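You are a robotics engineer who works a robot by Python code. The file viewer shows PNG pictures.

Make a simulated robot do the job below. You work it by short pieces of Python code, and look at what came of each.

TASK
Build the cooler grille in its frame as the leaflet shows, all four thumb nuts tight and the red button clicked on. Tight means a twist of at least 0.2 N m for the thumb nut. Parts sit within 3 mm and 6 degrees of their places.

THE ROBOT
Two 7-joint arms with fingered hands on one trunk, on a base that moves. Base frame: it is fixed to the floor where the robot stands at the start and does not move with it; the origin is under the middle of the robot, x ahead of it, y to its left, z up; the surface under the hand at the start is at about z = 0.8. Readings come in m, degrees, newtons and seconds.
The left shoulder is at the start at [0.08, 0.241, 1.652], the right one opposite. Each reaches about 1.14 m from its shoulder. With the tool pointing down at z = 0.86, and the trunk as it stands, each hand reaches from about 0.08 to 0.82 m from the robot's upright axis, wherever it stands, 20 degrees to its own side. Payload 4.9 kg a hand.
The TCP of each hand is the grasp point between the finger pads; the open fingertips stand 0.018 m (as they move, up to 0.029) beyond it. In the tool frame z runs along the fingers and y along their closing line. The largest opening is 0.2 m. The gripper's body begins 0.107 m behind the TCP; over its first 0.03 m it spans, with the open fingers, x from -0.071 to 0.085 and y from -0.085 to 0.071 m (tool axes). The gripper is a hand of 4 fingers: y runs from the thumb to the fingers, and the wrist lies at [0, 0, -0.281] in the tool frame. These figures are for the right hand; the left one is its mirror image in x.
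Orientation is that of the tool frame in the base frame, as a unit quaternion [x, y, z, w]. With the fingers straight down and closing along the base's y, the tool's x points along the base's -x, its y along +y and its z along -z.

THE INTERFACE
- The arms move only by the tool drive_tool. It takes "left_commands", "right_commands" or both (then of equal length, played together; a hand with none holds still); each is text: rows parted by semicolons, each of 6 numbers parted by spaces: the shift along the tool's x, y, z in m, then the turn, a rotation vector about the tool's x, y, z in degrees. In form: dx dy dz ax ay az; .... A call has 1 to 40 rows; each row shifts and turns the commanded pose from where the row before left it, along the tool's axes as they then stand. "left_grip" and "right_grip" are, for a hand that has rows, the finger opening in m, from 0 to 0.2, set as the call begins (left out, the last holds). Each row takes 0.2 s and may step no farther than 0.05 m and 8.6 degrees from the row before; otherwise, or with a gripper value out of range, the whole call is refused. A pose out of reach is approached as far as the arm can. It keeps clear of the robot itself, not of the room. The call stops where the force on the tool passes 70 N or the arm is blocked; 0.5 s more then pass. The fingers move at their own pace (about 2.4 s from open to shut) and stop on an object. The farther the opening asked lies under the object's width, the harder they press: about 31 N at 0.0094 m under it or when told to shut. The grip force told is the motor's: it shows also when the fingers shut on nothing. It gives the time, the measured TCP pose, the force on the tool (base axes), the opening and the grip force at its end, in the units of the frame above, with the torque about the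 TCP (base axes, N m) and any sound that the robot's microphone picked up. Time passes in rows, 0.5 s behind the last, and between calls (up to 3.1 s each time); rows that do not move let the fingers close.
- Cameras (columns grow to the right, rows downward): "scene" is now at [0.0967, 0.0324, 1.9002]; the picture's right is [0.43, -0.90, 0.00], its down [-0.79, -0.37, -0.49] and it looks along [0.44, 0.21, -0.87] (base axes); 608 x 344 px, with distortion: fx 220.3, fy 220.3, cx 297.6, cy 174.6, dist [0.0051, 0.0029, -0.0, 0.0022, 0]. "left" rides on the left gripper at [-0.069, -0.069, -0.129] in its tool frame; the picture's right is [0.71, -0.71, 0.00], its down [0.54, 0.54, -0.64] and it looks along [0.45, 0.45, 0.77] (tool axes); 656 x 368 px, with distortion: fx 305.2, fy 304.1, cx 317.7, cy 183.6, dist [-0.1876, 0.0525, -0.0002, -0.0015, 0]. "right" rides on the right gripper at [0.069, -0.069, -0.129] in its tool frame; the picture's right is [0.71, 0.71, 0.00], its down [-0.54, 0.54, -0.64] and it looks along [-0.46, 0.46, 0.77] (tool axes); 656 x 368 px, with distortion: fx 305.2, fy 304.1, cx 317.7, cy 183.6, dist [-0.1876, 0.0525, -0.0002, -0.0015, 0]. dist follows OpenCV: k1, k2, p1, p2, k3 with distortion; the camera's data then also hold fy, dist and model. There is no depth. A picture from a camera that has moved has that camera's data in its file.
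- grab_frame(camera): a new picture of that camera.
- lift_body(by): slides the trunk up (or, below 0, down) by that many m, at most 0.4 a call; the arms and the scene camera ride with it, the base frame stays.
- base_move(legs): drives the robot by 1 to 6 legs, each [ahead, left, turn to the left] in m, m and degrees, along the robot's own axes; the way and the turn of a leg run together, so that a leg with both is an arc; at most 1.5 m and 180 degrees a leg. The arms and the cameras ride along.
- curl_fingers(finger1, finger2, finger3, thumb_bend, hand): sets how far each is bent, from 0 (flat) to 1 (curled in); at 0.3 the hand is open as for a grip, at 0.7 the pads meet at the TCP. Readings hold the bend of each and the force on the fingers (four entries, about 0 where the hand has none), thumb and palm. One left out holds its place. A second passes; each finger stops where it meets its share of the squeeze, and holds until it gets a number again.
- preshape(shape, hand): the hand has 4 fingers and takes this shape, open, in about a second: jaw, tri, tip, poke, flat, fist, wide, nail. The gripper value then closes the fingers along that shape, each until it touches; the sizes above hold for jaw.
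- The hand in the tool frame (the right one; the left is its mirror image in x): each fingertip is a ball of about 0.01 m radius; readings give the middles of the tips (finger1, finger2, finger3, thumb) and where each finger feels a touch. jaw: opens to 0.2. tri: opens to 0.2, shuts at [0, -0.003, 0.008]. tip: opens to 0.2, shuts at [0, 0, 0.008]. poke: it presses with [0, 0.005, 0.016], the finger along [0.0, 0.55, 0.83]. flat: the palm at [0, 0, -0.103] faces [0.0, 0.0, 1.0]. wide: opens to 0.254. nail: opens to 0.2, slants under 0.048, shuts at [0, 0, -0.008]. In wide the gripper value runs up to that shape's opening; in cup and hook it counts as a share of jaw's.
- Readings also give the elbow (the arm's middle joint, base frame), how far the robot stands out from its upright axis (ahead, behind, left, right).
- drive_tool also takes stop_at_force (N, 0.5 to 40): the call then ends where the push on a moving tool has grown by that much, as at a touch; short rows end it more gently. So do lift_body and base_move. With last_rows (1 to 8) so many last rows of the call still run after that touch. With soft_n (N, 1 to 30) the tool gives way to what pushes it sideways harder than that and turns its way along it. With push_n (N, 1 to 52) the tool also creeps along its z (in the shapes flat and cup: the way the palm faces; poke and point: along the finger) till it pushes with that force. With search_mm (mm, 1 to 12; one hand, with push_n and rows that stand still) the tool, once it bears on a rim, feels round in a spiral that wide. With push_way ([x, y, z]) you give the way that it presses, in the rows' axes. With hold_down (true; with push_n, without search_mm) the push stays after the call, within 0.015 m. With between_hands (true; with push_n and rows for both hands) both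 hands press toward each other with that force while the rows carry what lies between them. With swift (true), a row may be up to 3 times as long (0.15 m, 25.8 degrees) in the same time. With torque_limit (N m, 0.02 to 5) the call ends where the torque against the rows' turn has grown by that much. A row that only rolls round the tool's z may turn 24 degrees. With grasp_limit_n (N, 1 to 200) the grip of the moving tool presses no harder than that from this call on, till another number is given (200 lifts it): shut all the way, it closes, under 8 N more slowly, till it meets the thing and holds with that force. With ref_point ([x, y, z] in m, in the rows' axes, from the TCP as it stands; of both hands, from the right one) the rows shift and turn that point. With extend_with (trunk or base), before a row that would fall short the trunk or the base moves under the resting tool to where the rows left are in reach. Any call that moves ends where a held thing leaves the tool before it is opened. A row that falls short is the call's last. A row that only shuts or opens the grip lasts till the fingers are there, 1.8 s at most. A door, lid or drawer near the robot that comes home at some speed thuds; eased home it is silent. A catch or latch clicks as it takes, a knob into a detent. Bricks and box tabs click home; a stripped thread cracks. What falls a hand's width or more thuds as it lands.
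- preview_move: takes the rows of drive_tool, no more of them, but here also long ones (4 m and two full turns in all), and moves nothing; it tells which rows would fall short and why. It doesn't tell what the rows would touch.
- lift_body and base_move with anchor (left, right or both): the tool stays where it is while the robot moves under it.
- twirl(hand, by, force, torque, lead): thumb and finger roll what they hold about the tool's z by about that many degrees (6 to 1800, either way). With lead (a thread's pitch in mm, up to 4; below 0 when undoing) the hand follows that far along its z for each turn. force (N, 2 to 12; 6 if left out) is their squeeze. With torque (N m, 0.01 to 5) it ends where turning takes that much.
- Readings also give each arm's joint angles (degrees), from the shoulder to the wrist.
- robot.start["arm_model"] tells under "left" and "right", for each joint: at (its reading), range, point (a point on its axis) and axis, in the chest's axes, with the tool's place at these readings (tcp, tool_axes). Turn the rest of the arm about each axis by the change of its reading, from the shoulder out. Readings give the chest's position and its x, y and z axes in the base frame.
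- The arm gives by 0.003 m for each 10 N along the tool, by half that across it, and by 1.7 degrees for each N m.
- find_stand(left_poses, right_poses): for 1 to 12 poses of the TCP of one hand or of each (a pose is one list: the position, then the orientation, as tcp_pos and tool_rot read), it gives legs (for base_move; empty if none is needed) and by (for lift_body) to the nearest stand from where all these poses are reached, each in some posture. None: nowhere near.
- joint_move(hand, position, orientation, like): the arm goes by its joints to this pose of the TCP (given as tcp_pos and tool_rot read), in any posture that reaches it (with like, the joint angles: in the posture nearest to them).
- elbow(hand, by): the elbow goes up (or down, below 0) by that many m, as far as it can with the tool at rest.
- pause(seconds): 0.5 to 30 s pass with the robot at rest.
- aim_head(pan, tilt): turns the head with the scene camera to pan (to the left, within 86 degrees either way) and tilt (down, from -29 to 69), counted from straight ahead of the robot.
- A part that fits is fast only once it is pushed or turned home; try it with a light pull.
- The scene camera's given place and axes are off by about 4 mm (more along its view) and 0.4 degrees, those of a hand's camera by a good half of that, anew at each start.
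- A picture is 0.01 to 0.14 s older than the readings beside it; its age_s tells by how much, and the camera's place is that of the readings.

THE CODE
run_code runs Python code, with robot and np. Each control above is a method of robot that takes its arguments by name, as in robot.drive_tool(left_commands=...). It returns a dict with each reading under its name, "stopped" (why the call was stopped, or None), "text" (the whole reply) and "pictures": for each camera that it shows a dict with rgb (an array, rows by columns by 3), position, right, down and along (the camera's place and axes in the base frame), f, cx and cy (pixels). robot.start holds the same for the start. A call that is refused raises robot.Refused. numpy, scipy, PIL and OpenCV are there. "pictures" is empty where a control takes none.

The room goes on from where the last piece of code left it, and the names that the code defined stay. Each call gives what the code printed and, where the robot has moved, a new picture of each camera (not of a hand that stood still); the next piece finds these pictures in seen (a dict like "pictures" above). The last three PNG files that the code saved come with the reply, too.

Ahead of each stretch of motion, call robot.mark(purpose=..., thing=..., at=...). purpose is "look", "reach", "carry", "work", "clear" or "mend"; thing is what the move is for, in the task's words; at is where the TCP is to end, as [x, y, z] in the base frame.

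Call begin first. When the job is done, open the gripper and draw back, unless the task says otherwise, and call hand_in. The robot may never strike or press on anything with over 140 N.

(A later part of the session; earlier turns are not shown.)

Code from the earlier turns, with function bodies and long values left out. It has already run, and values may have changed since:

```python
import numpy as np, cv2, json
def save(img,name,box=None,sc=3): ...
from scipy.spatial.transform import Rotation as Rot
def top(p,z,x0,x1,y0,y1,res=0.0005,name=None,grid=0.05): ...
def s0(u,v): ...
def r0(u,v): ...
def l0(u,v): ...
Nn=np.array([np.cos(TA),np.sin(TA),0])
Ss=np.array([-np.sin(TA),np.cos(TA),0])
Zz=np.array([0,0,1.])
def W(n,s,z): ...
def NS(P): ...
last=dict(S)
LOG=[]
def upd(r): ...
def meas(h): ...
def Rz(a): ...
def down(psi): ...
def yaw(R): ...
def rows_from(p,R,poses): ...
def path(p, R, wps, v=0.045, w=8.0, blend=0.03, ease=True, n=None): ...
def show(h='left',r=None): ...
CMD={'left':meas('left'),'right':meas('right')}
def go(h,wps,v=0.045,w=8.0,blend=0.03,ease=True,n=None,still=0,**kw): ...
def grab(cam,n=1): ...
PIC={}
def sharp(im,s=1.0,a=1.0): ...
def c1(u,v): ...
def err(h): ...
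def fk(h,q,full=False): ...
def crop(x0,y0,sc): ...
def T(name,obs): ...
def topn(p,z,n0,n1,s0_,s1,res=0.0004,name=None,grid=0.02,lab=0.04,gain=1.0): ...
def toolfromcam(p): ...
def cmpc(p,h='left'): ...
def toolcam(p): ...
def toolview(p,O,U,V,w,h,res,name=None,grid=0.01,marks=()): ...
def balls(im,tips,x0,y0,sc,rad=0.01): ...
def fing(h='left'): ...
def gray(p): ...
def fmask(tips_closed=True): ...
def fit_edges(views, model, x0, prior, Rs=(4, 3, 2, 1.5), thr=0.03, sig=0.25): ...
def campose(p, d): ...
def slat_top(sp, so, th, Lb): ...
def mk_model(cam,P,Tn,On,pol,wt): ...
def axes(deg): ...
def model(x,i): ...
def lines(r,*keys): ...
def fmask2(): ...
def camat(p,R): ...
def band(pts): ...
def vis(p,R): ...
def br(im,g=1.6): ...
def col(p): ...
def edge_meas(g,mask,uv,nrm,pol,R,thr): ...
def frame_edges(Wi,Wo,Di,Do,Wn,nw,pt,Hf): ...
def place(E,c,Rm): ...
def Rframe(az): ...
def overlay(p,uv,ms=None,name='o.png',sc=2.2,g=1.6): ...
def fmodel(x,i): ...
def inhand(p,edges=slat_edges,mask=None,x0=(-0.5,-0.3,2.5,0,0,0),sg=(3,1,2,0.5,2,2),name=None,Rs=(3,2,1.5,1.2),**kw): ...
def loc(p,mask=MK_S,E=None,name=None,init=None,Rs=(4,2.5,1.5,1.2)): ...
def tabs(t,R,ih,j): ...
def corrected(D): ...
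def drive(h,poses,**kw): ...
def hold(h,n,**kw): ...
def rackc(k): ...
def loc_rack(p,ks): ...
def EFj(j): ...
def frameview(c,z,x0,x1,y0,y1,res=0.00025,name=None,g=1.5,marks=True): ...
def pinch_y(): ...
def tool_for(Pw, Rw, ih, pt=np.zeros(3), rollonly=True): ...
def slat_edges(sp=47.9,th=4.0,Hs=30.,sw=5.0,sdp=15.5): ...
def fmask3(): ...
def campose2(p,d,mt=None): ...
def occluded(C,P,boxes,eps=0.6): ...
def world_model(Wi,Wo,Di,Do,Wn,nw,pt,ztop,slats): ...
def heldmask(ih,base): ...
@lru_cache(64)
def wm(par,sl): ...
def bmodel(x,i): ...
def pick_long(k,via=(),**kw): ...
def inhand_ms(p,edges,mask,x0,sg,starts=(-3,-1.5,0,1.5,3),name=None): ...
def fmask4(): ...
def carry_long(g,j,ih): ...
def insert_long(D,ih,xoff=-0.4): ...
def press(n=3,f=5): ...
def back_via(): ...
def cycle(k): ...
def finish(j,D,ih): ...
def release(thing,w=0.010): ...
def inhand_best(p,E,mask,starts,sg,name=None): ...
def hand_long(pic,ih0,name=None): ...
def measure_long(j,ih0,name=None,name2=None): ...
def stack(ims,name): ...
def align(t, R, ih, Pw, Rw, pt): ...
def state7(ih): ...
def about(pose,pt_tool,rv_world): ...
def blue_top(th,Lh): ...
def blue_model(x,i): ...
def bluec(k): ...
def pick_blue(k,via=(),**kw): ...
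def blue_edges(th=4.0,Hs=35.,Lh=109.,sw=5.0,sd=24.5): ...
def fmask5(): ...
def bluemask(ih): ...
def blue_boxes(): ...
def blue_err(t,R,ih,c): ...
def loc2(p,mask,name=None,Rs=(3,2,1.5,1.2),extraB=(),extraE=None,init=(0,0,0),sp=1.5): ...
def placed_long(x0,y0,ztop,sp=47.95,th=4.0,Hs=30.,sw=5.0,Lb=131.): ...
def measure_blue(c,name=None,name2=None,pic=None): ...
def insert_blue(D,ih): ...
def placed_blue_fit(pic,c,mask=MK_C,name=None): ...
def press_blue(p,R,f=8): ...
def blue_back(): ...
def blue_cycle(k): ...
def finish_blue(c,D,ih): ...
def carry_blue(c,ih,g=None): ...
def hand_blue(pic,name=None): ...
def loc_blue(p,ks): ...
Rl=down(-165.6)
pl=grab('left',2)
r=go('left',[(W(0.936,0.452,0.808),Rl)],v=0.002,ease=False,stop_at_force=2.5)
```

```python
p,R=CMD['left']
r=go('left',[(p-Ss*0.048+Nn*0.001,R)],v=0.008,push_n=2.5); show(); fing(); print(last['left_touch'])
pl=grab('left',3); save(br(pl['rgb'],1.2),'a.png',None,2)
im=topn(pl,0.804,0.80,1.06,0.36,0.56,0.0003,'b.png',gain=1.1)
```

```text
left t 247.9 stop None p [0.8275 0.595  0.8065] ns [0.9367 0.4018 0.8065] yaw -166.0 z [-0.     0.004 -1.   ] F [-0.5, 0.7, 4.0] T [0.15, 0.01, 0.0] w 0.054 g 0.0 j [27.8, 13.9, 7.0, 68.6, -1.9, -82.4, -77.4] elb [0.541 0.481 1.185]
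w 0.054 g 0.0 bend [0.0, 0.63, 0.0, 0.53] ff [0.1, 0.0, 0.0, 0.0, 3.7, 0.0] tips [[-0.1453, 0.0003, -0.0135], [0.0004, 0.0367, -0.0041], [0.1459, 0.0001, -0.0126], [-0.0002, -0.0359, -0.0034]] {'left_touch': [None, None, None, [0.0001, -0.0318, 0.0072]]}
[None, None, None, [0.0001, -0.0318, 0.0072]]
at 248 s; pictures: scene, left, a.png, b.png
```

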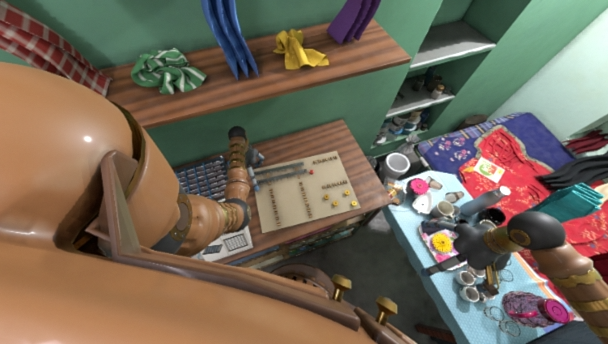

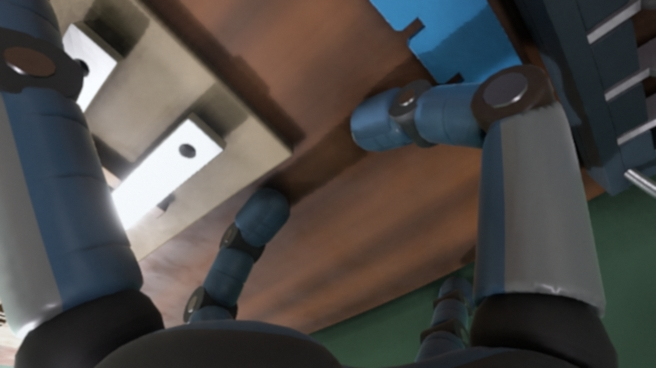

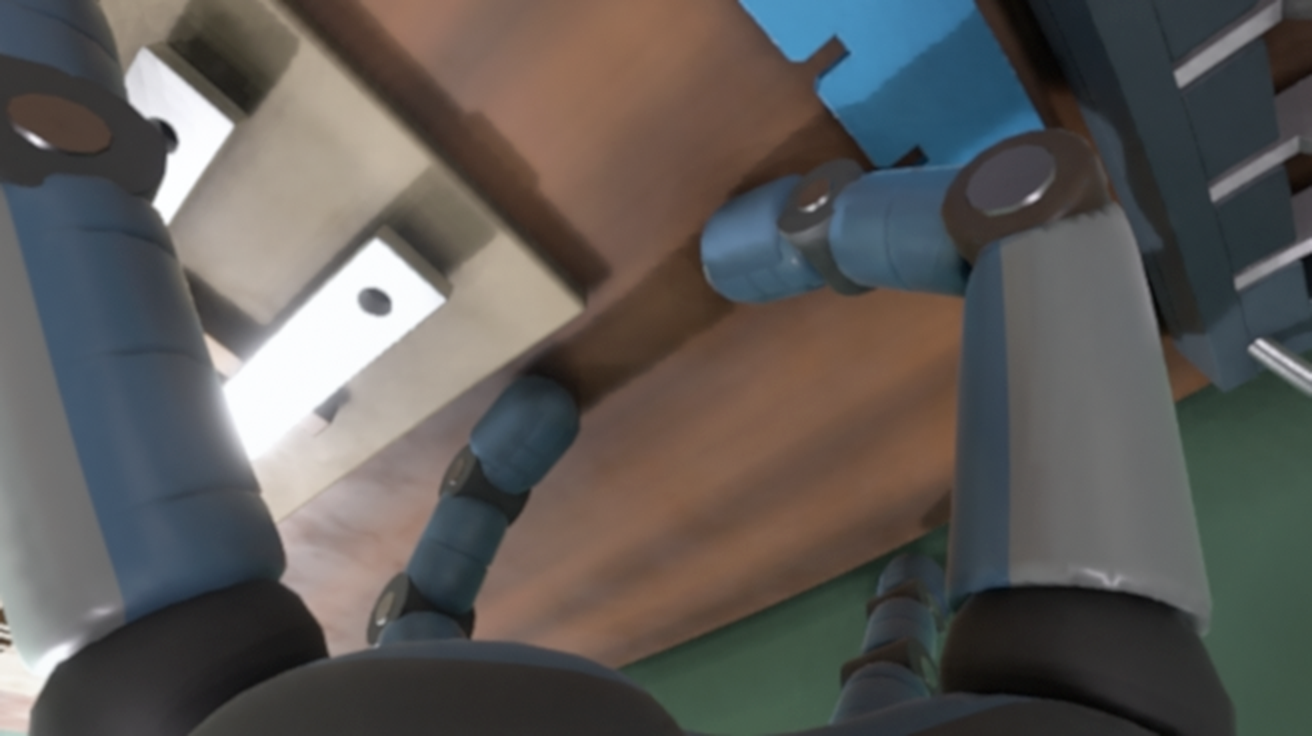

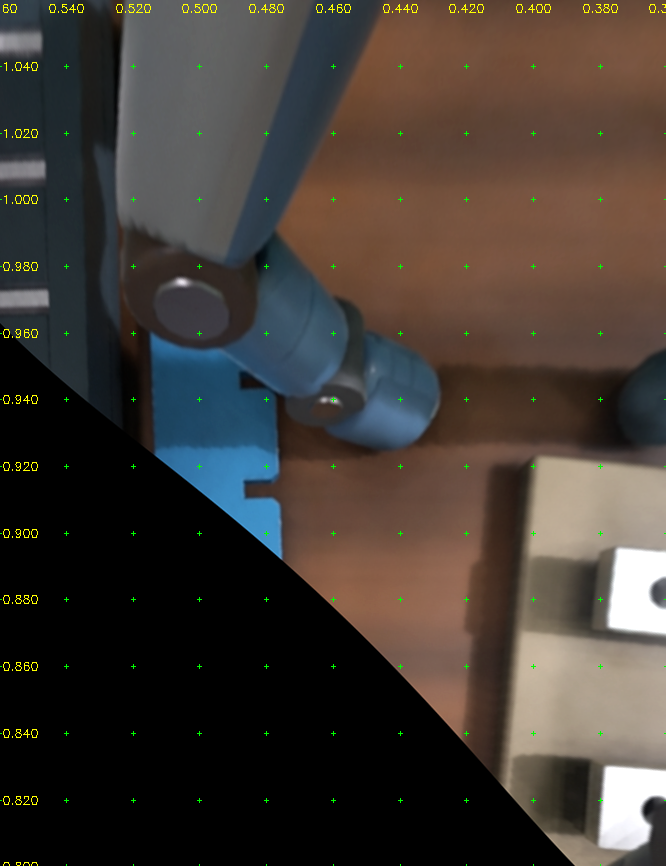

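```python
for L in LOG:
    if L.get('left_touch') and any(t is not None for t in L['left_touch']):
        ft=np.array(L['left_fingertips']); out=[]
        for i,t in enumerate(L['left_touch']):
            if t is not None: out.append((i,((np.array(t)-ft[i])*1e3).round(1).tolist()))
        print(L['time_s'],L.get('left_shape'),L['left_width'],L['left_ft_force'],out)
```

```text
24.9 tip 0.0 [1.5, 0.5, 0.8] [(0, [5.6, -0.1, 5.9]), (1, [0.1, -6.2, 0.2]), (2, [-1.4, 0.2, 7.8]), (3, [1.1, 7.2, -0.2])]
26.8 tip 0.0 [-0.3, 0.8, -0.4] [(0, [4.6, -0.2, 6.3]), (1, [-0.9, -6.8, 0.0]), (2, [0.5, 0.6, 7.2]), (3, [0.5, 5.9, 0.4])]
28.6 tip 0.0 [-0.6, 0.9, -0.1] [(0, [5.2, -0.4, 6.0]), (1, [-0.5, -7.5, 0.2]), (2, [0.3, 0.2, 7.1]), (3, [-0.4, 5.5, 0.8])]
30.4 tip 0.0 [-0.3, -0.5, -0.3] [(0, [5.3, 0.1, 6.2]), (1, [-0.2, -7.4, 0.5]), (2, [0.7, 0.4, 7.8]), (3, [-0.3, 6.5, 0.6])]
32.3 tip 0.0 [0.4, 0.4, -0.2] [(0, [6.0, 0.1, 5.8]), (1, [-0.5, -6.7, -0.4]), (2, [0.1, -0.1, 6.6]), (3, [0.0, 6.0, 0.9])]
34.9 tip 0.0 [0.4, -0.1, 0.7] [(0, [4.6, 0.8, 4.9]), (1, [-0.2, -7.6, -0.3]), (2, [-0.2, 0.4, 7.1]), (3, [-0.7, 6.6, 0.6])]
35.9 tip 0.0 [-0.1, -0.3, 7.1] [(0, [3.6, 0.5, 5.7]), (1, [0.0, -7.2, -0.3]), (2, [-0.9, 0.2, 7.0]), (3, [0.6, 6.6, 0.8])]
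37.0 tip 0.0107 [-0.1, -0.4, 2.4] [(2, [0.5, 0.5, 8.1])]
44.9 tip 0.0011 [0.1, 0.6, 0.4] [(0, [4.9, 0.1, 6.9]), (1, [-0.8, -6.1, 0.2]), (2, [-1.6, -0.2, 6.2]), (3, [-1.9, 6.1, -0.6])]
56.1 fingers 0.1377 [-2.6, 0.6, 0.6] [(1, [-0.1, -5.7, -1.5]), (3, [-1.3, 6.0, 0.8])]
57.6 fingers 0.1377 [-0.1, 0.6, -0.4] [(1, [-1.2, -5.0, -0.2]), (3, [-1.2, 7.8, 1.0])]
61.5 fingers 0.1377 [-0.1, 0.3, -0.8] [(1, [-0.8, -5.8, -0.7]), (3, [-0.4, 7.0, 0.9])]
63.2 fingers 0.1377 [0.6, 0.2, -0.7] [(1, [-0.9, -6.9, -0.8]), (3, [-1.6, 6.7, 0.8])]
64.5 fingers 0.1377 [-0.7, -0.3, 4.0] [(1, [-2.0, -7.4, -1.0]), (3, [-1.3, 6.5, 1.2])]
74.9 tip 0.0015 [-0.3, -0.7, 0.6] [(0, [6.4, 0.5, 4.9]), (1, [0.0, -8.0, 0.0]), (2, [-2.0, -0.7, 7.0]), (3, [-0.3, 6.5, 0.3])]
76.2 fingers 0.1244 [1.4, -0.1, -0.3] [(1, [-0.3, -7.9, -0.5]), (3, [0.7, 6.2, 0.2])]
80.9 fingers 0.1243 [0.3, -0.5, -1.0] [(1, [0.3, -7.8, 0.3]), (3, [0.4, 7.9, 0.2])]
82.4 fingers 0.1243 [0.0, 0.4, 2.5] [(1, [-0.2, -7.9, -1.5]), (3, [0.5, 8.0, 1.1])]
83.4 fingers 0.1243 [0.0, -0.5, 4.7] [(1, [-0.6, -7.3, 0.4]), (3, [0.2, 7.6, 0.1])]
84.3 tip 0.0091 [-0.3, 0.5, 1.7] [(1, [0.6, 13.7, -4.3])]
91.3 tip 0.0025 [1.1, -0.3, -0.1] [(0, [3.1, -0.5, 6.0]), (1, [-0.8, -7.0, -0.8]), (2, [-3.6, -0.2, 7.0]), (3, [-0.7, 5.5, -0.5])]
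92.3 fingers 0.1255 [1.1, 0.9, -0.1] [(1, [-1.3, -5.6, -0.1]), (3, [-0.5, 5.3, -0.8])]
97.1 fingers 0.1255 [-0.7, -0.2, -1.3] [(1, [-0.2, -5.7, 0.6]), (3, [-1.6, 5.8, -0.6])]
98.6 fingers 0.1255 [-0.1, 0.6, 0.4] [(1, [-0.5, -5.9, -0.5]), (3, [-1.5, 5.2, -0.2])]
99.2 fingers 0.1255 [0.1, -0.4, 3.5] [(1, [-0.6, -6.0, -0.6]), (3, [-1.6, 5.9, -0.6])]
100.2 tip 0.0098 [-0.9, 0.1, 0.4] [(1, [-3.5, 15.5, -4.2])]
107.3 tip 0.0018 [1.0, 0.1, 0.2] [(0, [5.5, 0.4, 5.7]), (1, [-0.5, -6.1, 0.4]), (2, [-3.3, 0.1, 6.6]), (3, [-0.3, 6.3, 0.1])]
108.2 fingers 0.1247 [-0.6, 0.6, 0.1] [(1, [-0.4, -6.0, 0.0]), (3, [-0.3, 5.6, 0.3])]
112.3 fingers 0.1246 [0.2, -0.2, -0.3] [(1, [-0.1, -4.6, 0.1]), (3, [0.6, 5.6, 0.0])]
114.1 fingers 0.1246 [-0.6, -0.6, 0.1] [(1, [0.3, -4.8, -1.3]), (3, [0.9, 6.0, -0.4])]
115.3 fingers 0.1246 [0.3, -1.9, 3.1] [(1, [-0.4, -4.4, 0.0]), (3, [1.0, 6.7, 0.5])]
125.6 tip 0.0009 [3.1, -0.1, 1.9] [(0, [6.1, -1.2, 6.5]), (1, [-0.1, -6.1, -0.4]), (2, [-4.6, -2.9, 4.8]), (3, [-0.2, 2.1, -2.6])]
126.9 fingers 0.1273 [2.4, 0.6, -0.3] [(3, [-0.5, 1.6, -1.6])]
131.2 fingers 0.1255 [-0.1, -0.8, -0.6] [(3, [0.5, 0.9, 0.1])]
132.0 fingers 0.1255 [0.2, 0.3, -1.3] [(3, [-0.5, 2.0, -0.7])]
133.7 fingers 0.1255 [0.2, 0.0, 0.2] [(3, [-0.7, 0.6, 0.1])]
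135.0 fingers 0.1255 [-2.1, -1.8, 6.2] [(1, [-0.4, 16.7, -7.2]), (3, [0.6, 2.0, -2.9])]
136.3 fingers 0.1254 [-0.8, -0.2, 2.9] [(3, [0.5, 0.7, -1.9])]
137.7 fingers 0.1255 [-4.7, -1.1, 12.2] [(3, [0.0, 2.9, -2.5])]
139.4 fingers 0.1255 [1.8, 1.7, 2.9] [(3, [0.2, 2.4, 0.0])]
140.1 fingers 0.1255 [-4.8, -0.3, 12.7] [(3, [-0.1, 1.3, -0.6])]
141.5 fingers 0.1256 [-2.7, -0.1, 10.8] [(3, [-0.8, 0.5, -1.3])]
142.8 fingers 0.1272 [-0.2, 1.6, 14.2] [(1, [0.3, 19.7, -7.0]), (3, [-1.2, -6.9, 5.8])]
153.1 tip 0.0007 [-0.3, -0.9, -0.3] [(1, [-0.3, -5.9, -0.2]), (3, [0.0, 6.8, 0.1])]
154.6 tip 0.0007 [0.3, -0.5, 0.0] [(0, [7.5, -0.4, 0.0]), (1, [-0.1, -4.9, 0.0]), (2, [-9.4, 0.3, -1.6]), (3, [0.7, 6.5, 0.5])]
159.4 tip 0.0007 [0.2, -0.2, -1.0] [(0, [9.6, 0.4, 0.3]), (1, [-0.8, -6.4, 0.1]), (2, [-7.8, 1.2, -1.0]), (3, [0.2, 5.8, 0.1])]
161.5 tip 0.0 [0.2, -0.5, 1.1] [(0, [9.2, 0.1, 0.1]), (1, [-0.6, -5.3, 0.1]), (2, [-8.6, 0.4, -1.1]), (3, [0.7, 6.0, -0.1])]
166.6 tip 0.0102 [0.0, 0.9, 4.6] [(3, [-0.8, -3.0, 11.6])]
174.6 tip 0.0026 [-0.5, 0.0, -1.4] [(1, [0.4, -5.2, 0.1]), (3, [0.6, 6.0, -0.2])]
179.4 tip 0.0026 [0.5, 0.0, -1.2] [(0, [8.8, -0.1, -0.2]), (1, [-0.1, -5.2, -0.8]), (2, [-8.4, -0.2, 2.8]), (3, [-0.3, 5.9, 0.4])]
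181.7 tip 0.0028 [0.8, -0.5, 0.4] [(0, [8.6, -1.6, 1.1]), (1, [-0.2, -5.8, -1.2]), (2, [-7.7, -0.5, 2.7]), (3, [-0.6, 6.0, 0.3])]
185.3 tip 0.009 [0.0, -1.1, 3.6] [(3, [-4.2, -1.1, 11.5])]
193.2 tip 0.0006 [-0.5, -1.0, 0.1] [(1, [1.0, -5.4, 0.3]), (3, [-0.5, 5.1, -0.3])]
198.0 tip 0.0005 [0.2, 0.3, -0.2] [(0, [6.9, 0.6, 2.0]), (1, [-0.1, -5.2, 1.5]), (2, [-10.2, 0.1, -1.5]), (3, [-0.6, 4.8, -0.5])]
200.1 tip 0.0007 [-0.2, -0.1, 0.1] [(0, [8.8, 0.4, 0.6]), (1, [-0.1, -4.5, 0.3]), (2, [-10.1, 0.2, -1.0]), (3, [-0.7, 5.4, 0.3])]
204.4 tip 0.0097 [-1.1, 1.1, 4.5] [(3, [5.5, -2.4, 11.0])]
212.6 tip 0.0012 [0.0, -0.6, 0.3] [(1, [-0.3, -6.7, 0.4]), (3, [-0.3, 6.3, 0.9])]
217.5 tip 0.0012 [-0.5, 0.3, -0.3] [(1, [-0.4, -6.5, 0.4]), (2, [-9.0, 0.4, 2.0]), (3, [0.7, 6.2, -0.1])]
219.6 tip 0.0013 [-0.5, 0.5, 0.0] [(1, [-0.2, -5.2, 0.1]), (2, [-8.0, 0.7, 1.4]), (3, [0.3, 6.6, 0.2])]
223.2 tip 0.0094 [0.8, 0.7, 3.0] [(3, [-0.7, -1.3, 10.1])]
231.2 tip 0.0001 [0.4, 1.1, 0.3] [(1, [0.4, -6.0, 0.8]), (3, [0.1, 5.6, 0.0])]
245.8 nail 0.0537 [-0.4, 0.1, 1.1] [(3, [1.9, 1.9, 10.7])]
247.9 nail 0.054 [-0.5, 0.7, 4.0] [(3, [0.3, 4.1, 10.6])]
at 248 s; pictures: none, as the robot has not moved
```

```python
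Rt=Rot.from_rotvec(Ss*4,degrees=True).as_matrix()@Rl
robot.mark(purpose='mend',thing='blue cross slat 5 (slide it clear of the frame)',at=list(W(0.935,0.388,0.822)))
p,R=CMD['left']
r=go('left',[(p+Zz*0.02,R)],n=2,ease=False)
r=go('left',[(W(0.935,0.388,0.845),Rt),(W(0.935,0.388,0.838),Rt)],n=9,left_grip=0.2); show(); fing()
r=go('left',[(W(0.935,0.388,0.818),Rt)],v=0.004,ease=False,stop_at_force=4); show(); fing(); print(last['left_touch'])
pl=grab('left',2); save(br(pl['rgb'],1.2),'a.png',None,2)
```

```text
left t 250.6 stop None p [0.8279 0.5779 0.8387] ns [0.9334 0.385  0.8387] yaw -166.1 z [-0.071 -0.013 -0.997] F [0.3, 0.0, -0.3] T [-0.01, 0.02, -0.01] w 0.1994 g 0.0 j [26.9, 15.9, 6.8, 70.4, -1.1, -89.9, -76.4] elb [0.55  0.475 1.19 ]
w 0.1994 g 0.0 bend [0.0, 0.3, 0.0, 0.3] ff [0.0, 0.0, 0.0, 0.0, 0.1, 0.0] tips [[-0.1453, 0.0003, -0.0135], [0.0008, 0.1101, 0.008], [0.1459, 0.0001, -0.0126], [0.0008, -0.1103, 0.0079]] {}
left t 252.3 stop None p [0.8299 0.579  0.818 ] ns [0.9355 0.3857 0.818 ] yaw -166.0 z [-0.068 -0.006 -0.998] F [-0.9, 0.7, 1.8] T [0.2, 0.06, 0.0] w 0.1994 g 0.1 j [26.9, 16.6, 6.7, 66.5, -1.4, -86.9, -76.2] elb [0.559 0.471 1.191]
w 0.1994 g 0.1 bend [0.0, 0.3, 0.0, 0.3] ff [0.1, 0.2, 0.0, 0.0, 1.7, 0.0] tips [[-0.1453, 0.0003, -0.0135], [0.0008, 0.1101, 0.008], [0.1459, 0.0001, -0.0126], [0.0008, -0.1103, 0.0079]] {'left_touch': [None, None, None, [0.0011, -0.1102, 0.0156]]}
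[None, None, None, [0.0011, -0.1102, 0.0156]]
at 252 s; pictures: scene, left, a.png
```

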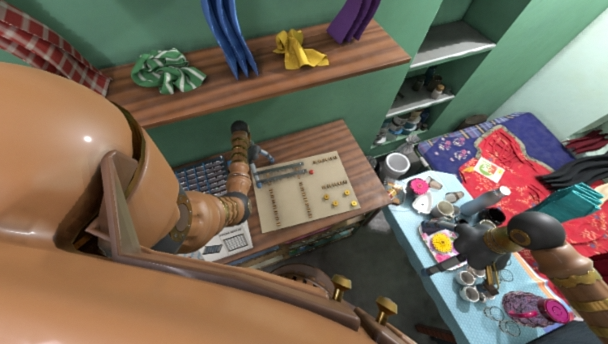

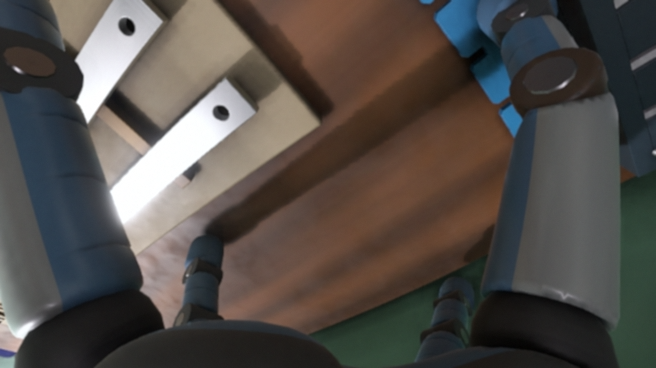

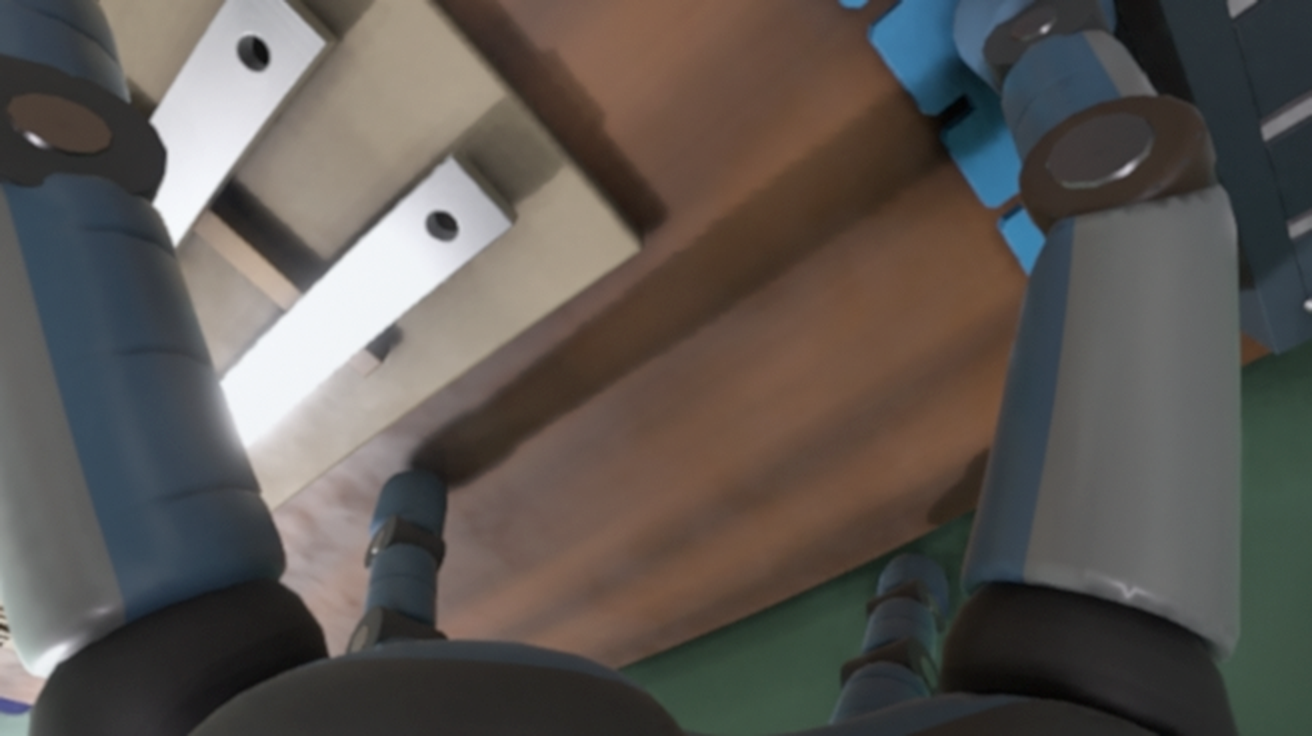

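```python
p,R=CMD['left']
p1,R1=about((p,R),[0,-0.11,0.015],-Nn*1.0)
print((R1@np.array([0,0.11,0.015])+p1)[2],(R@np.array([0,0.11,0.015])+p)[2])
poses=path(p,R,[(p1,R1)],n=3,ease=False)+path(p1,R1,[(p1-Ss*0.047,R1)],v=0.007)
r=drive('left',poses,push_n=3.5); show(); fing()
pl=grab('left',3); save(br(pl['rgb'],1.2),'a.png',None,2)
ps=grab('scene',3); im=topn(ps,0.804,0.74,1.10,0.25,0.62,0.0005,'b.png',grid=0.04)
```

```text
0.8066196285286096 0.8027821325297211
left t 255.1 stop None p [0.8391 0.5334 0.821 ] ns [0.9347 0.3391 0.821 ] yaw -166.0 z [-0.068 -0.016 -0.998] F [0.6, 0.9, 3.1] T [0.48, 0.1, 0.01] w 0.1993 g 0.0 j [23.8, 18.4, 5.6, 64.1, -0.4, -86.3, -72.1] elb [0.566 0.459 1.198]
w 0.1993 g 0.0 bend [0.0, 0.3, 0.0, 0.3] ff [0.0, 0.0, 0.1, 0.0, 4.0, 0.1] tips [[-0.1453, 0.0003, -0.0135], [0.0008, 0.1101, 0.008], [0.1459, 0.0001, -0.0126], [0.0008, -0.1103, 0.0079]] {'left_touch': [None, None, None, [0.0021, -0.1139, 0.0153]]}
at 255 s; pictures: scene, left, a.png, b.png
```

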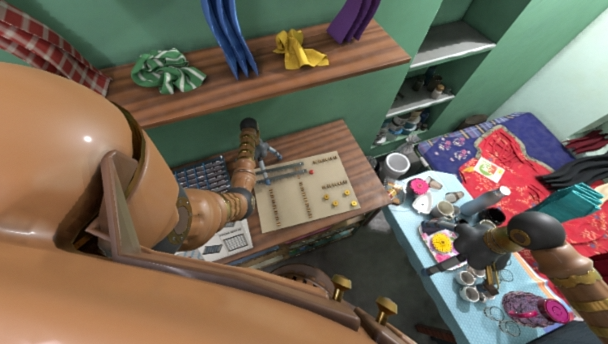

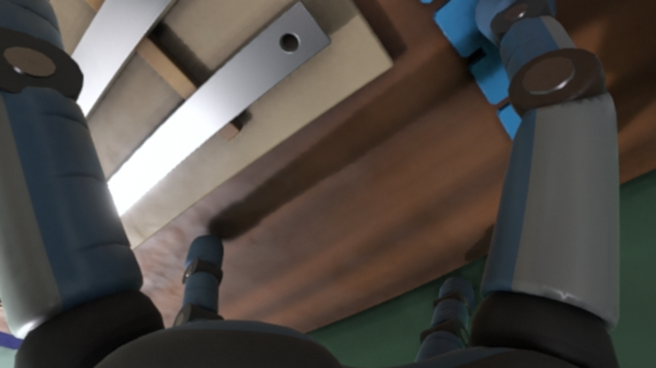

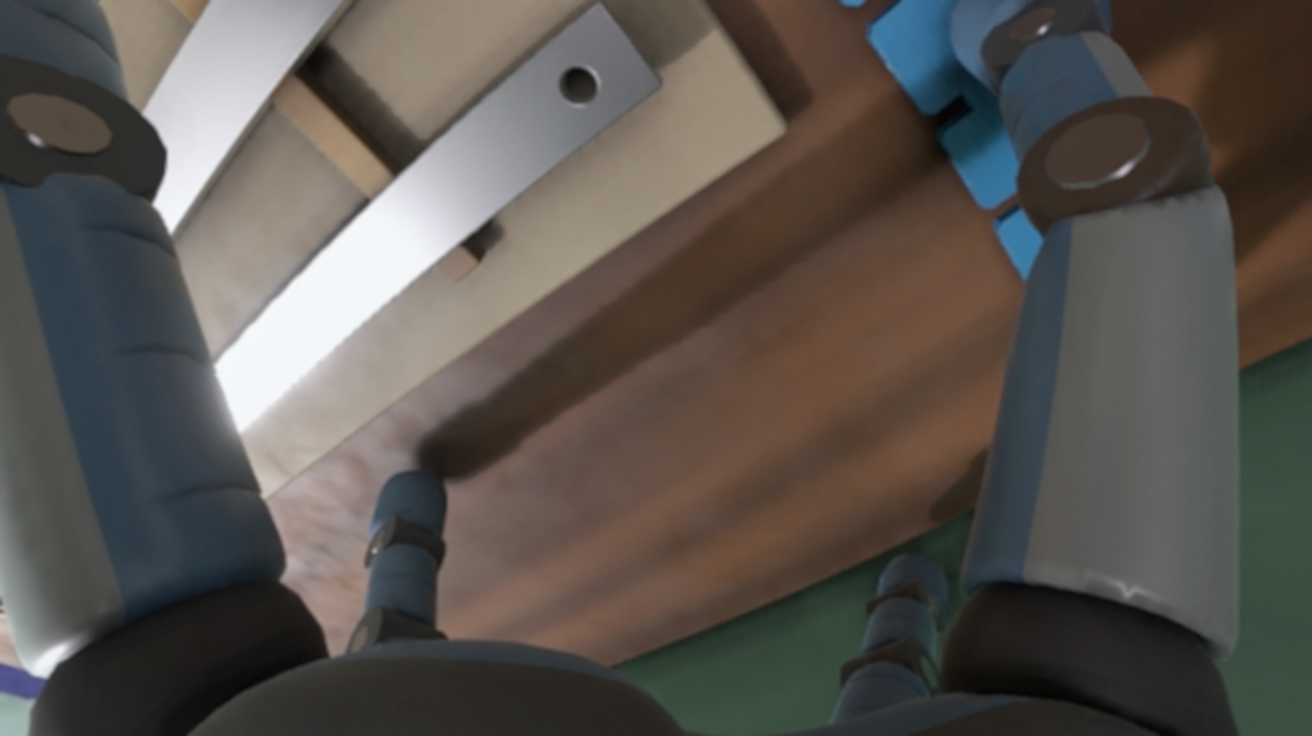

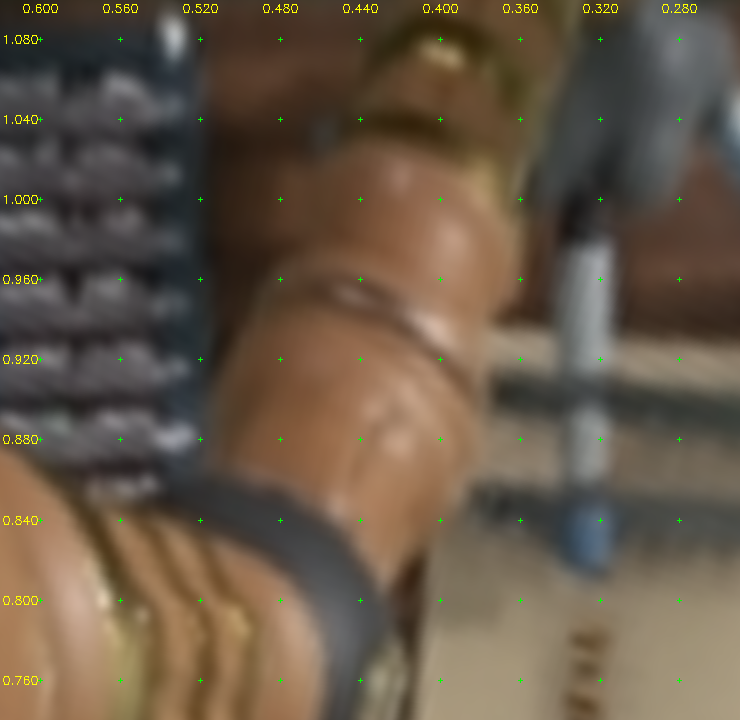

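```python
PIC['bar1']=pl
robot.mark(purpose='mend',thing='blue cross slat 5 (pick it up flat)',at=list(W(0.930,0.449,0.803)))
p,R=CMD['left']
r=go('left',[(p+Zz*0.02,R)],n=2,ease=False)
r=go('left',[(W(0.932,0.37,0.856),Rl),(W(0.930,0.449,0.845),Rl)],n=11,left_grip=0.047); show(); fing()
pl=grab('left',3); PIC['flat1']=pl; save(br(pl['rgb'],1.2),'a.png',None,2)
im=topn(pl,0.8035,0.80,1.06,0.36,0.56,0.00025,'b.png',grid=0.01,gain=1.1)
```

```text
left t 258.7 stop None p [0.812  0.6363 0.8449] ns [0.9305 0.4455 0.8449] yaw -165.9 z [-0.006 -0.001 -1.   ] F [-0.1, -0.5, -0.4] T [-0.02, 0.02, 0.01] w 0.0529 g 0.1 j [30.5, 11.1, 8.8, 77.9, -1.5, -89.0, -82.1] elb [0.52  0.496 1.178]
w 0.0529 g 0.1 bend [0.0, 0.65, 0.0, 0.52] ff [0.1, 0.0, 0.1, 0.0, 0.1, 0.0] tips [[-0.1453, 0.0003, -0.0135], [-0.0003, 0.0334, -0.0079], [0.1459, 0.0001, -0.0126], [0.0003, -0.035, -0.0052]] {}
at 259 s; pictures: scene, left, a.png, b.png
```

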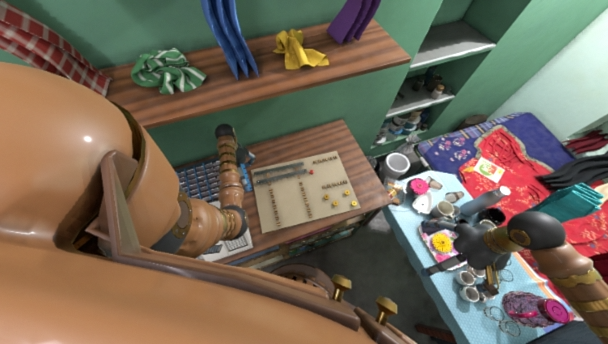

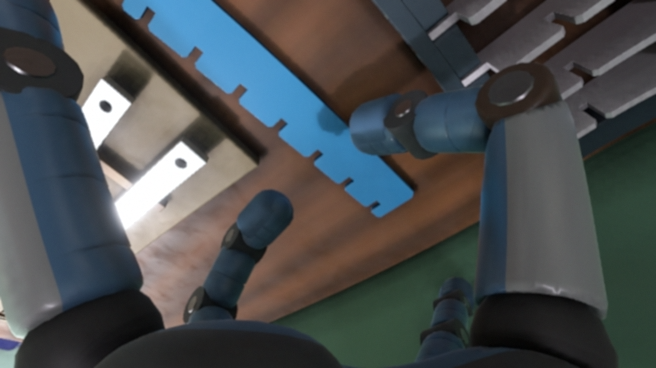

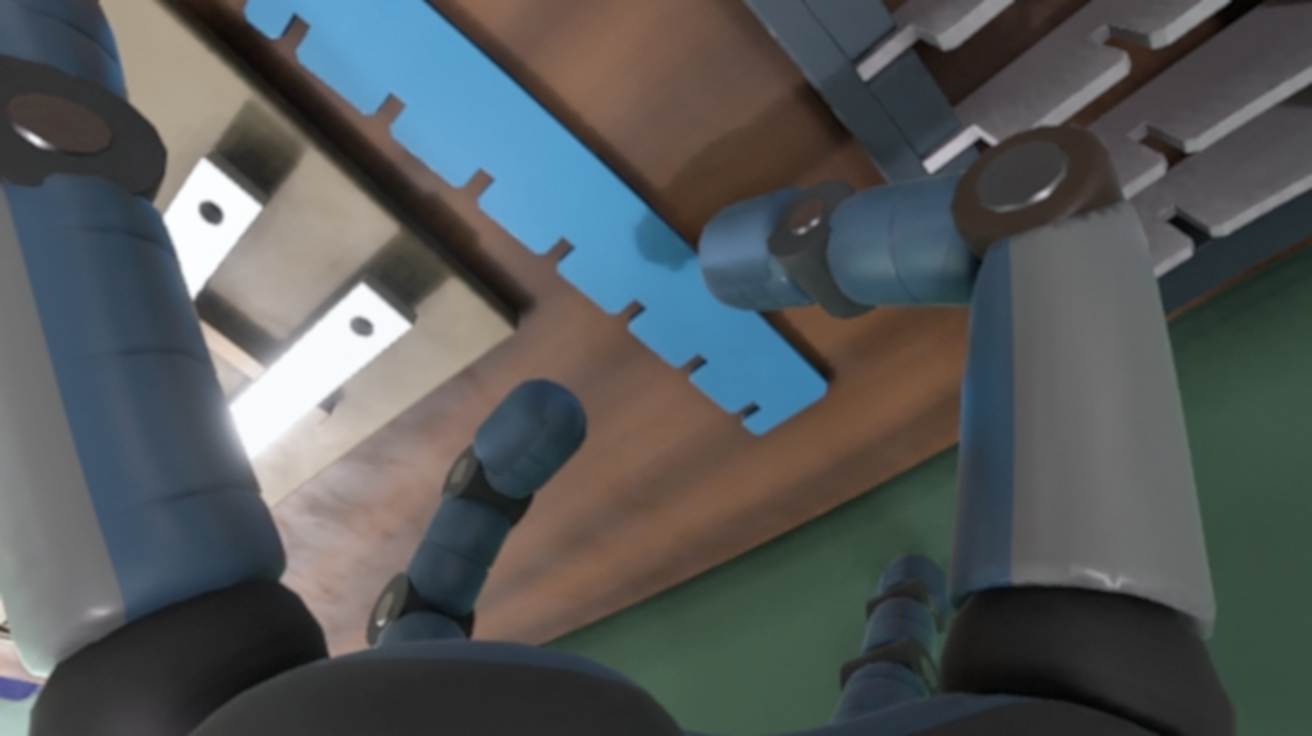

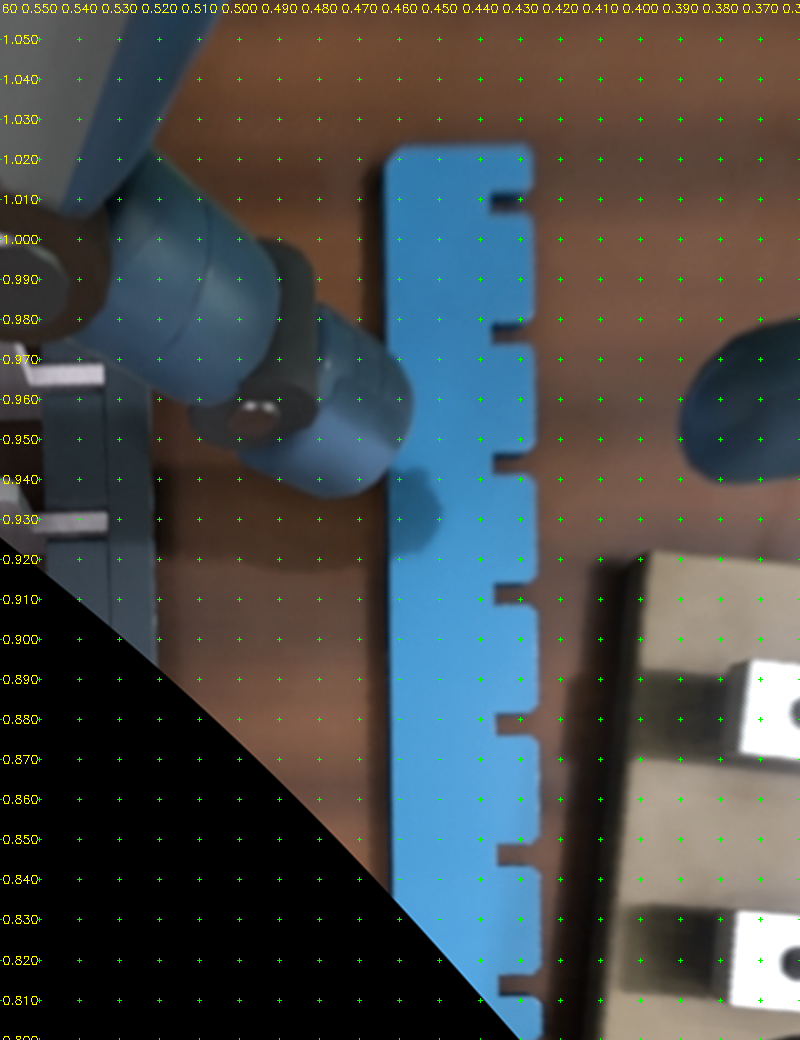

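```python
Rl=down(-166.6)
r=go('left',[(W(0.9282,0.4488,0.815),Rl)],v=0.012,ease=False); show(); fing()
r=go('left',[(W(0.9282,0.4485,0.797),Rl)],v=0.004,ease=False,stop_at_force=2.5); show(); fing()
pl=grab('left',2); save(br(pl['rgb'],1.2),'a.png',None,2)
```

```text
left t 259.8 stop None p [0.809  0.637  0.8149] ns [0.9277 0.4468 0.8149] yaw -166.7 z [-0.004 -0.    -1.   ] F [1.3, -0.2, -0.4] T [-0.02, -0.02, 0.0] w 0.0478 g 0.1 j [30.6, 11.3, 8.8, 73.3, -1.6, -84.6, -82.9] elb [0.521 0.491 1.178]
w 0.0478 g 0.1 bend [0.0, 0.66, 0.0, 0.55] ff [0.0, 0.0, 0.0, 0.0, 0.1, 0.0] tips [[-0.1453, 0.0003, -0.0135], [-0.0003, 0.0334, -0.0079], [0.1459, 0.0001, -0.0126], [0.0001, -0.0332, -0.0081]] {}
left t 261.3 stop stopped in row 5 (left hand): the force on the tool changed by as much as was asked; the commanded pose now lies on the row's line, as far along as the tool got p [0.81   0.6368 0.8043] ns [0.9286 0.4464 0.8043] yaw -166.8 z [-0.002  0.002 -1.   ] F [0.1, -0.6, 0.2] T [0.07, 0.04, 0.05] w 0.0481 g 0.1 j [30.6, 11.6, 8.7, 71.5, -1.8, -83.0, -82.8] elb [0.526 0.496 1.18 ]
w 0.0481 g 0.1 bend [0.0, 0.66, 0.0, 0.55] ff [0.0, 0.0, 0.0, 0.0, 0.9, 0.0] tips [[-0.1453, 0.0003, -0.0135], [-0.0003, 0.0334, -0.0079], [0.1459, 0.0001, -0.0126], [0.0001, -0.0332, -0.0081]] {'left_touch': [None, None, None, [0.0002, -0.0731, -0.019]]}
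at 261 s; pictures: scene, left, a.png
```

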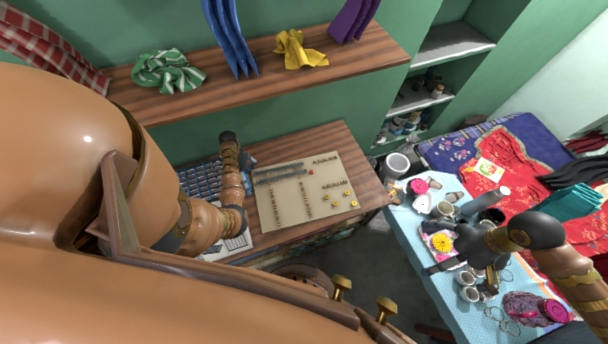

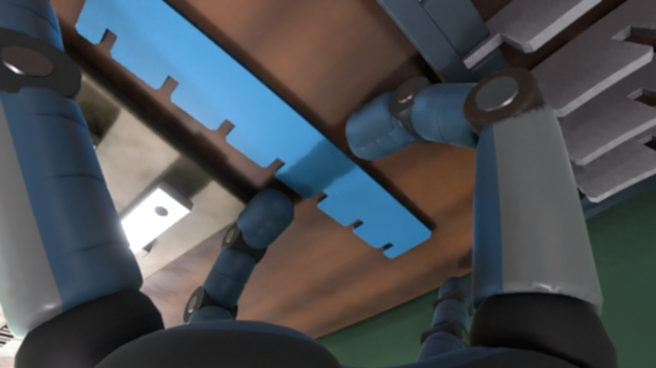

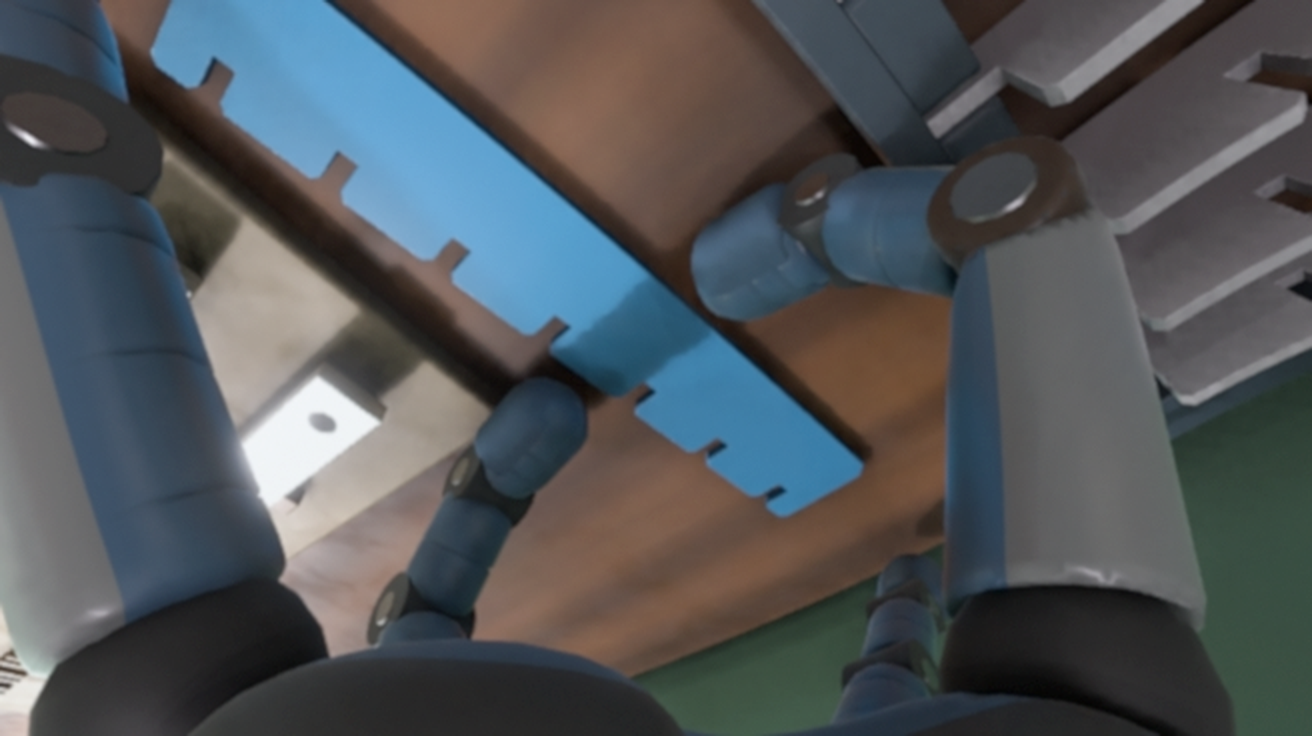

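```python
p,R=CMD['left']
r=go('left',[(p-Ss*0.003,R),(p-Ss*0.0033-Zz*0.001,R)],n=2,ease=False,still=3,push_n=3); show(); fing()
t=last['left_touch']
if t[1] is not None or (t[3] is not None and t[3][2]>-0.005):
    r=hold('left',8,left_grip=0.0,grasp_limit_n=6,push_n=3); show(); fing()
pl=grab('left',2); save(br(pl['rgb'],1.2),'a.png',None,2)
```

```text
left t 262.6 stop None p [0.8092 0.6347 0.8026] ns [0.9274 0.4445 0.8026] yaw -166.7 z [-0.002 -0.004 -1.   ] F [0.6, 1.4, 2.9] T [-0.11, -0.02, 0.11] w 0.0474 g 0.0 j [30.5, 11.8, 8.7, 70.9, -1.5, -82.6, -82.6] elb [0.524 0.495 1.182]
w 0.0474 g 0.0 bend [0.0, 0.66, 0.0, 0.55] ff [0.1, 3.2, 0.0, 0.0, 0.0, 0.0] tips [[-0.1453, 0.0003, -0.0135], [0.0013, 0.0316, -0.0084], [0.1459, 0.0001, -0.0126], [0.0001, -0.0332, -0.0081]] {'left_touch': [None, [-0.0062, 0.0417, -0.0055], None, None]}
left t 265.3 stop None p [0.8109 0.6327 0.8066] ns [0.9286 0.4422 0.8066] yaw -166.7 z [ 0.004  0.    -1.   ] F [0.5, 0.2, 6.0] T [0.04, -0.17, 0.02] w 0.0302 g 5.9 j [30.4, 11.6, 8.6, 71.6, -1.7, -82.7, -82.6] elb [0.523 0.495 1.177]
w 0.0302 g 5.9 bend [0.15, 0.71, 0.17, 0.59] ff [4.1, 4.5, 3.9, 0.1, 4.7, 0.0] tips [[-0.132, 0.0002, -0.0031], [0.0013, 0.0242, -0.0076], [0.13, 0.0003, -0.0002], [0.0001, -0.0247, -0.0083]] {'left_touch': [[-0.1278, 0.0001, 0.0032], [0.0009, 0.0168, -0.0005], [0.1285, 0.0001, 0.0072], [0.0008, -0.0195, -0.0005]]}
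at 265 s; pictures: scene, left, a.png
```

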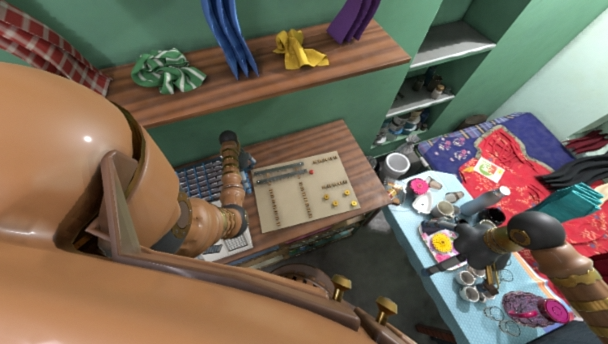

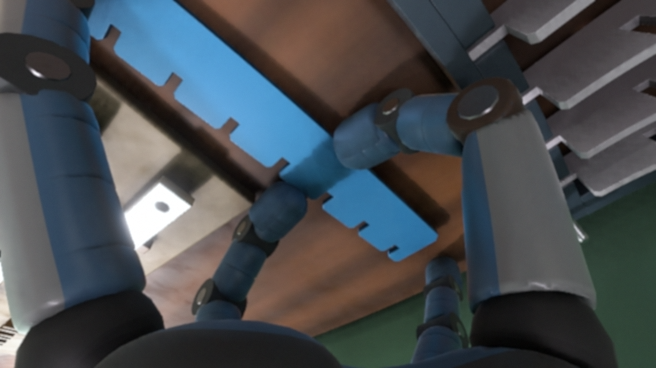

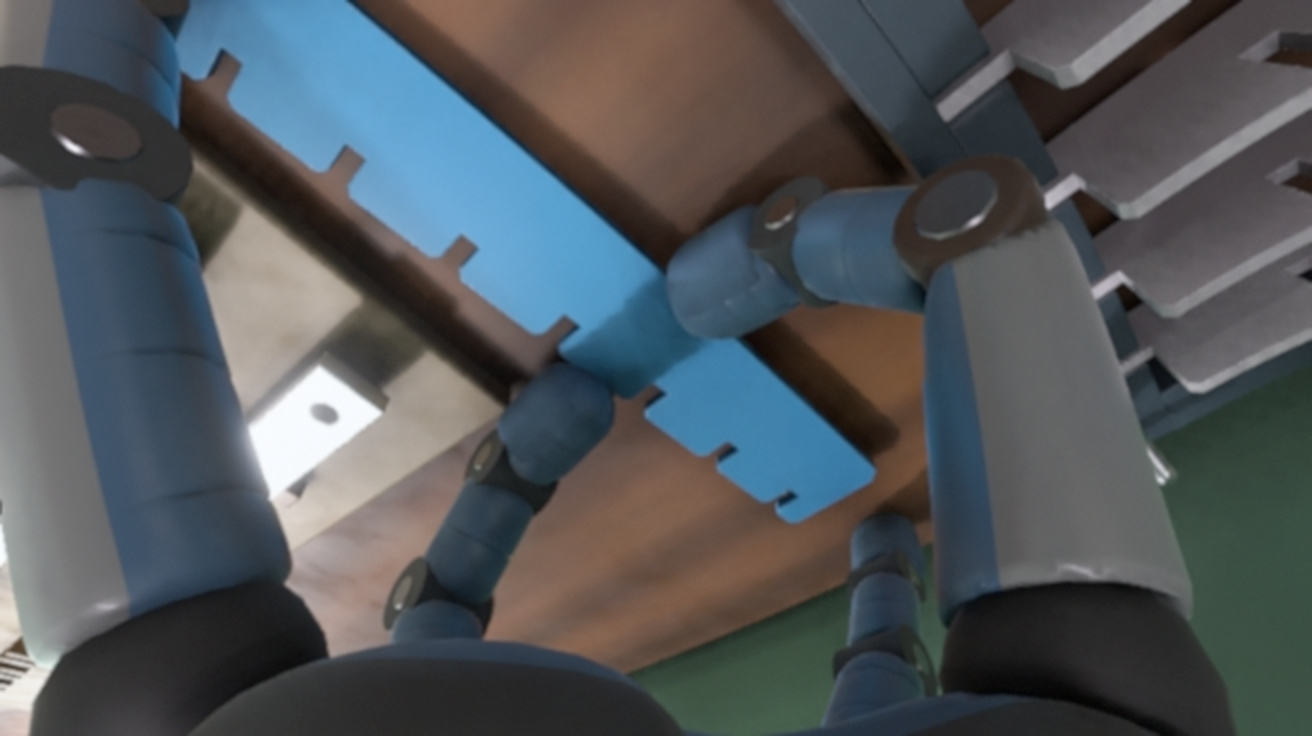

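```python
r=upd(robot.curl_fingers(finger1=0,finger3=0,hand='left')); show(); fing()
p,R=meas('left'); CMD['left']=(np.r_[CMD['left'][0][:2],p[2]],CMD['left'][1]); p,R=CMD['left']
r=go('left',[(p+Zz*0.032,R)],v=0.008,ease=False); show(); fing()
pl=grab('left',3); PIC['flat2']=pl; save(br(pl['rgb'],1.2),'a.png',None,2)
```

```text
left t 266.2 stop None p [0.8109 0.632  0.8029] ns [0.9285 0.4415 0.8029] yaw -166.9 z [-0.002  0.002 -1.   ] F [0.4, -0.1, -0.3] T [0.0, -0.04, 0.04] w 0.127 g 4.7 j [30.4, 11.7, 8.6, 71.2, -1.7, -82.8, -82.5] elb [0.523 0.495 1.177]
w 0.127 g 4.7 bend [0.03, 0.71, 0.11, 0.59] ff [0.0, 4.7, 0.1, 0.0, 4.6, 0.1] tips [[-0.1396, -0.0005, -0.01], [0.0013, 0.0242, -0.0076], [0.1382, 0.0003, -0.0062], [0.0001, -0.0247, -0.0083]] {'left_touch': [None, [0.0021, 0.0169, -0.0002], None, [-0.0008, -0.0195, 0.0008]]}
left t 267.8 stop None p [0.8102 0.6333 0.8363] ns [0.9281 0.4429 0.8363] yaw -166.9 z [-0.002  0.002 -1.   ] F [-0.9, -0.1, -1.0] T [0.01, -0.01, -0.01] w 0.1271 g 4.2 j [30.2, 10.8, 8.6, 76.9, -1.5, -87.6, -82.4] elb [0.517 0.497 1.178]
w 0.1271 g 4.2 bend [0.0, 0.71, 0.06, 0.59] ff [0.0, 4.6, 0.0, 0.0, 4.6, 0.1] tips [[-0.1396, -0.0005, -0.01], [0.0013, 0.0242, -0.0076], [0.1398, -0.0005, -0.0079], [0.0001, -0.0247, -0.0083]] {'left_touch': [None, [0.002, 0.0181, 0.0009], None, [-0.001, -0.0188, 0.0013]]}
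at 268 s; pictures: scene, left, a.png
```

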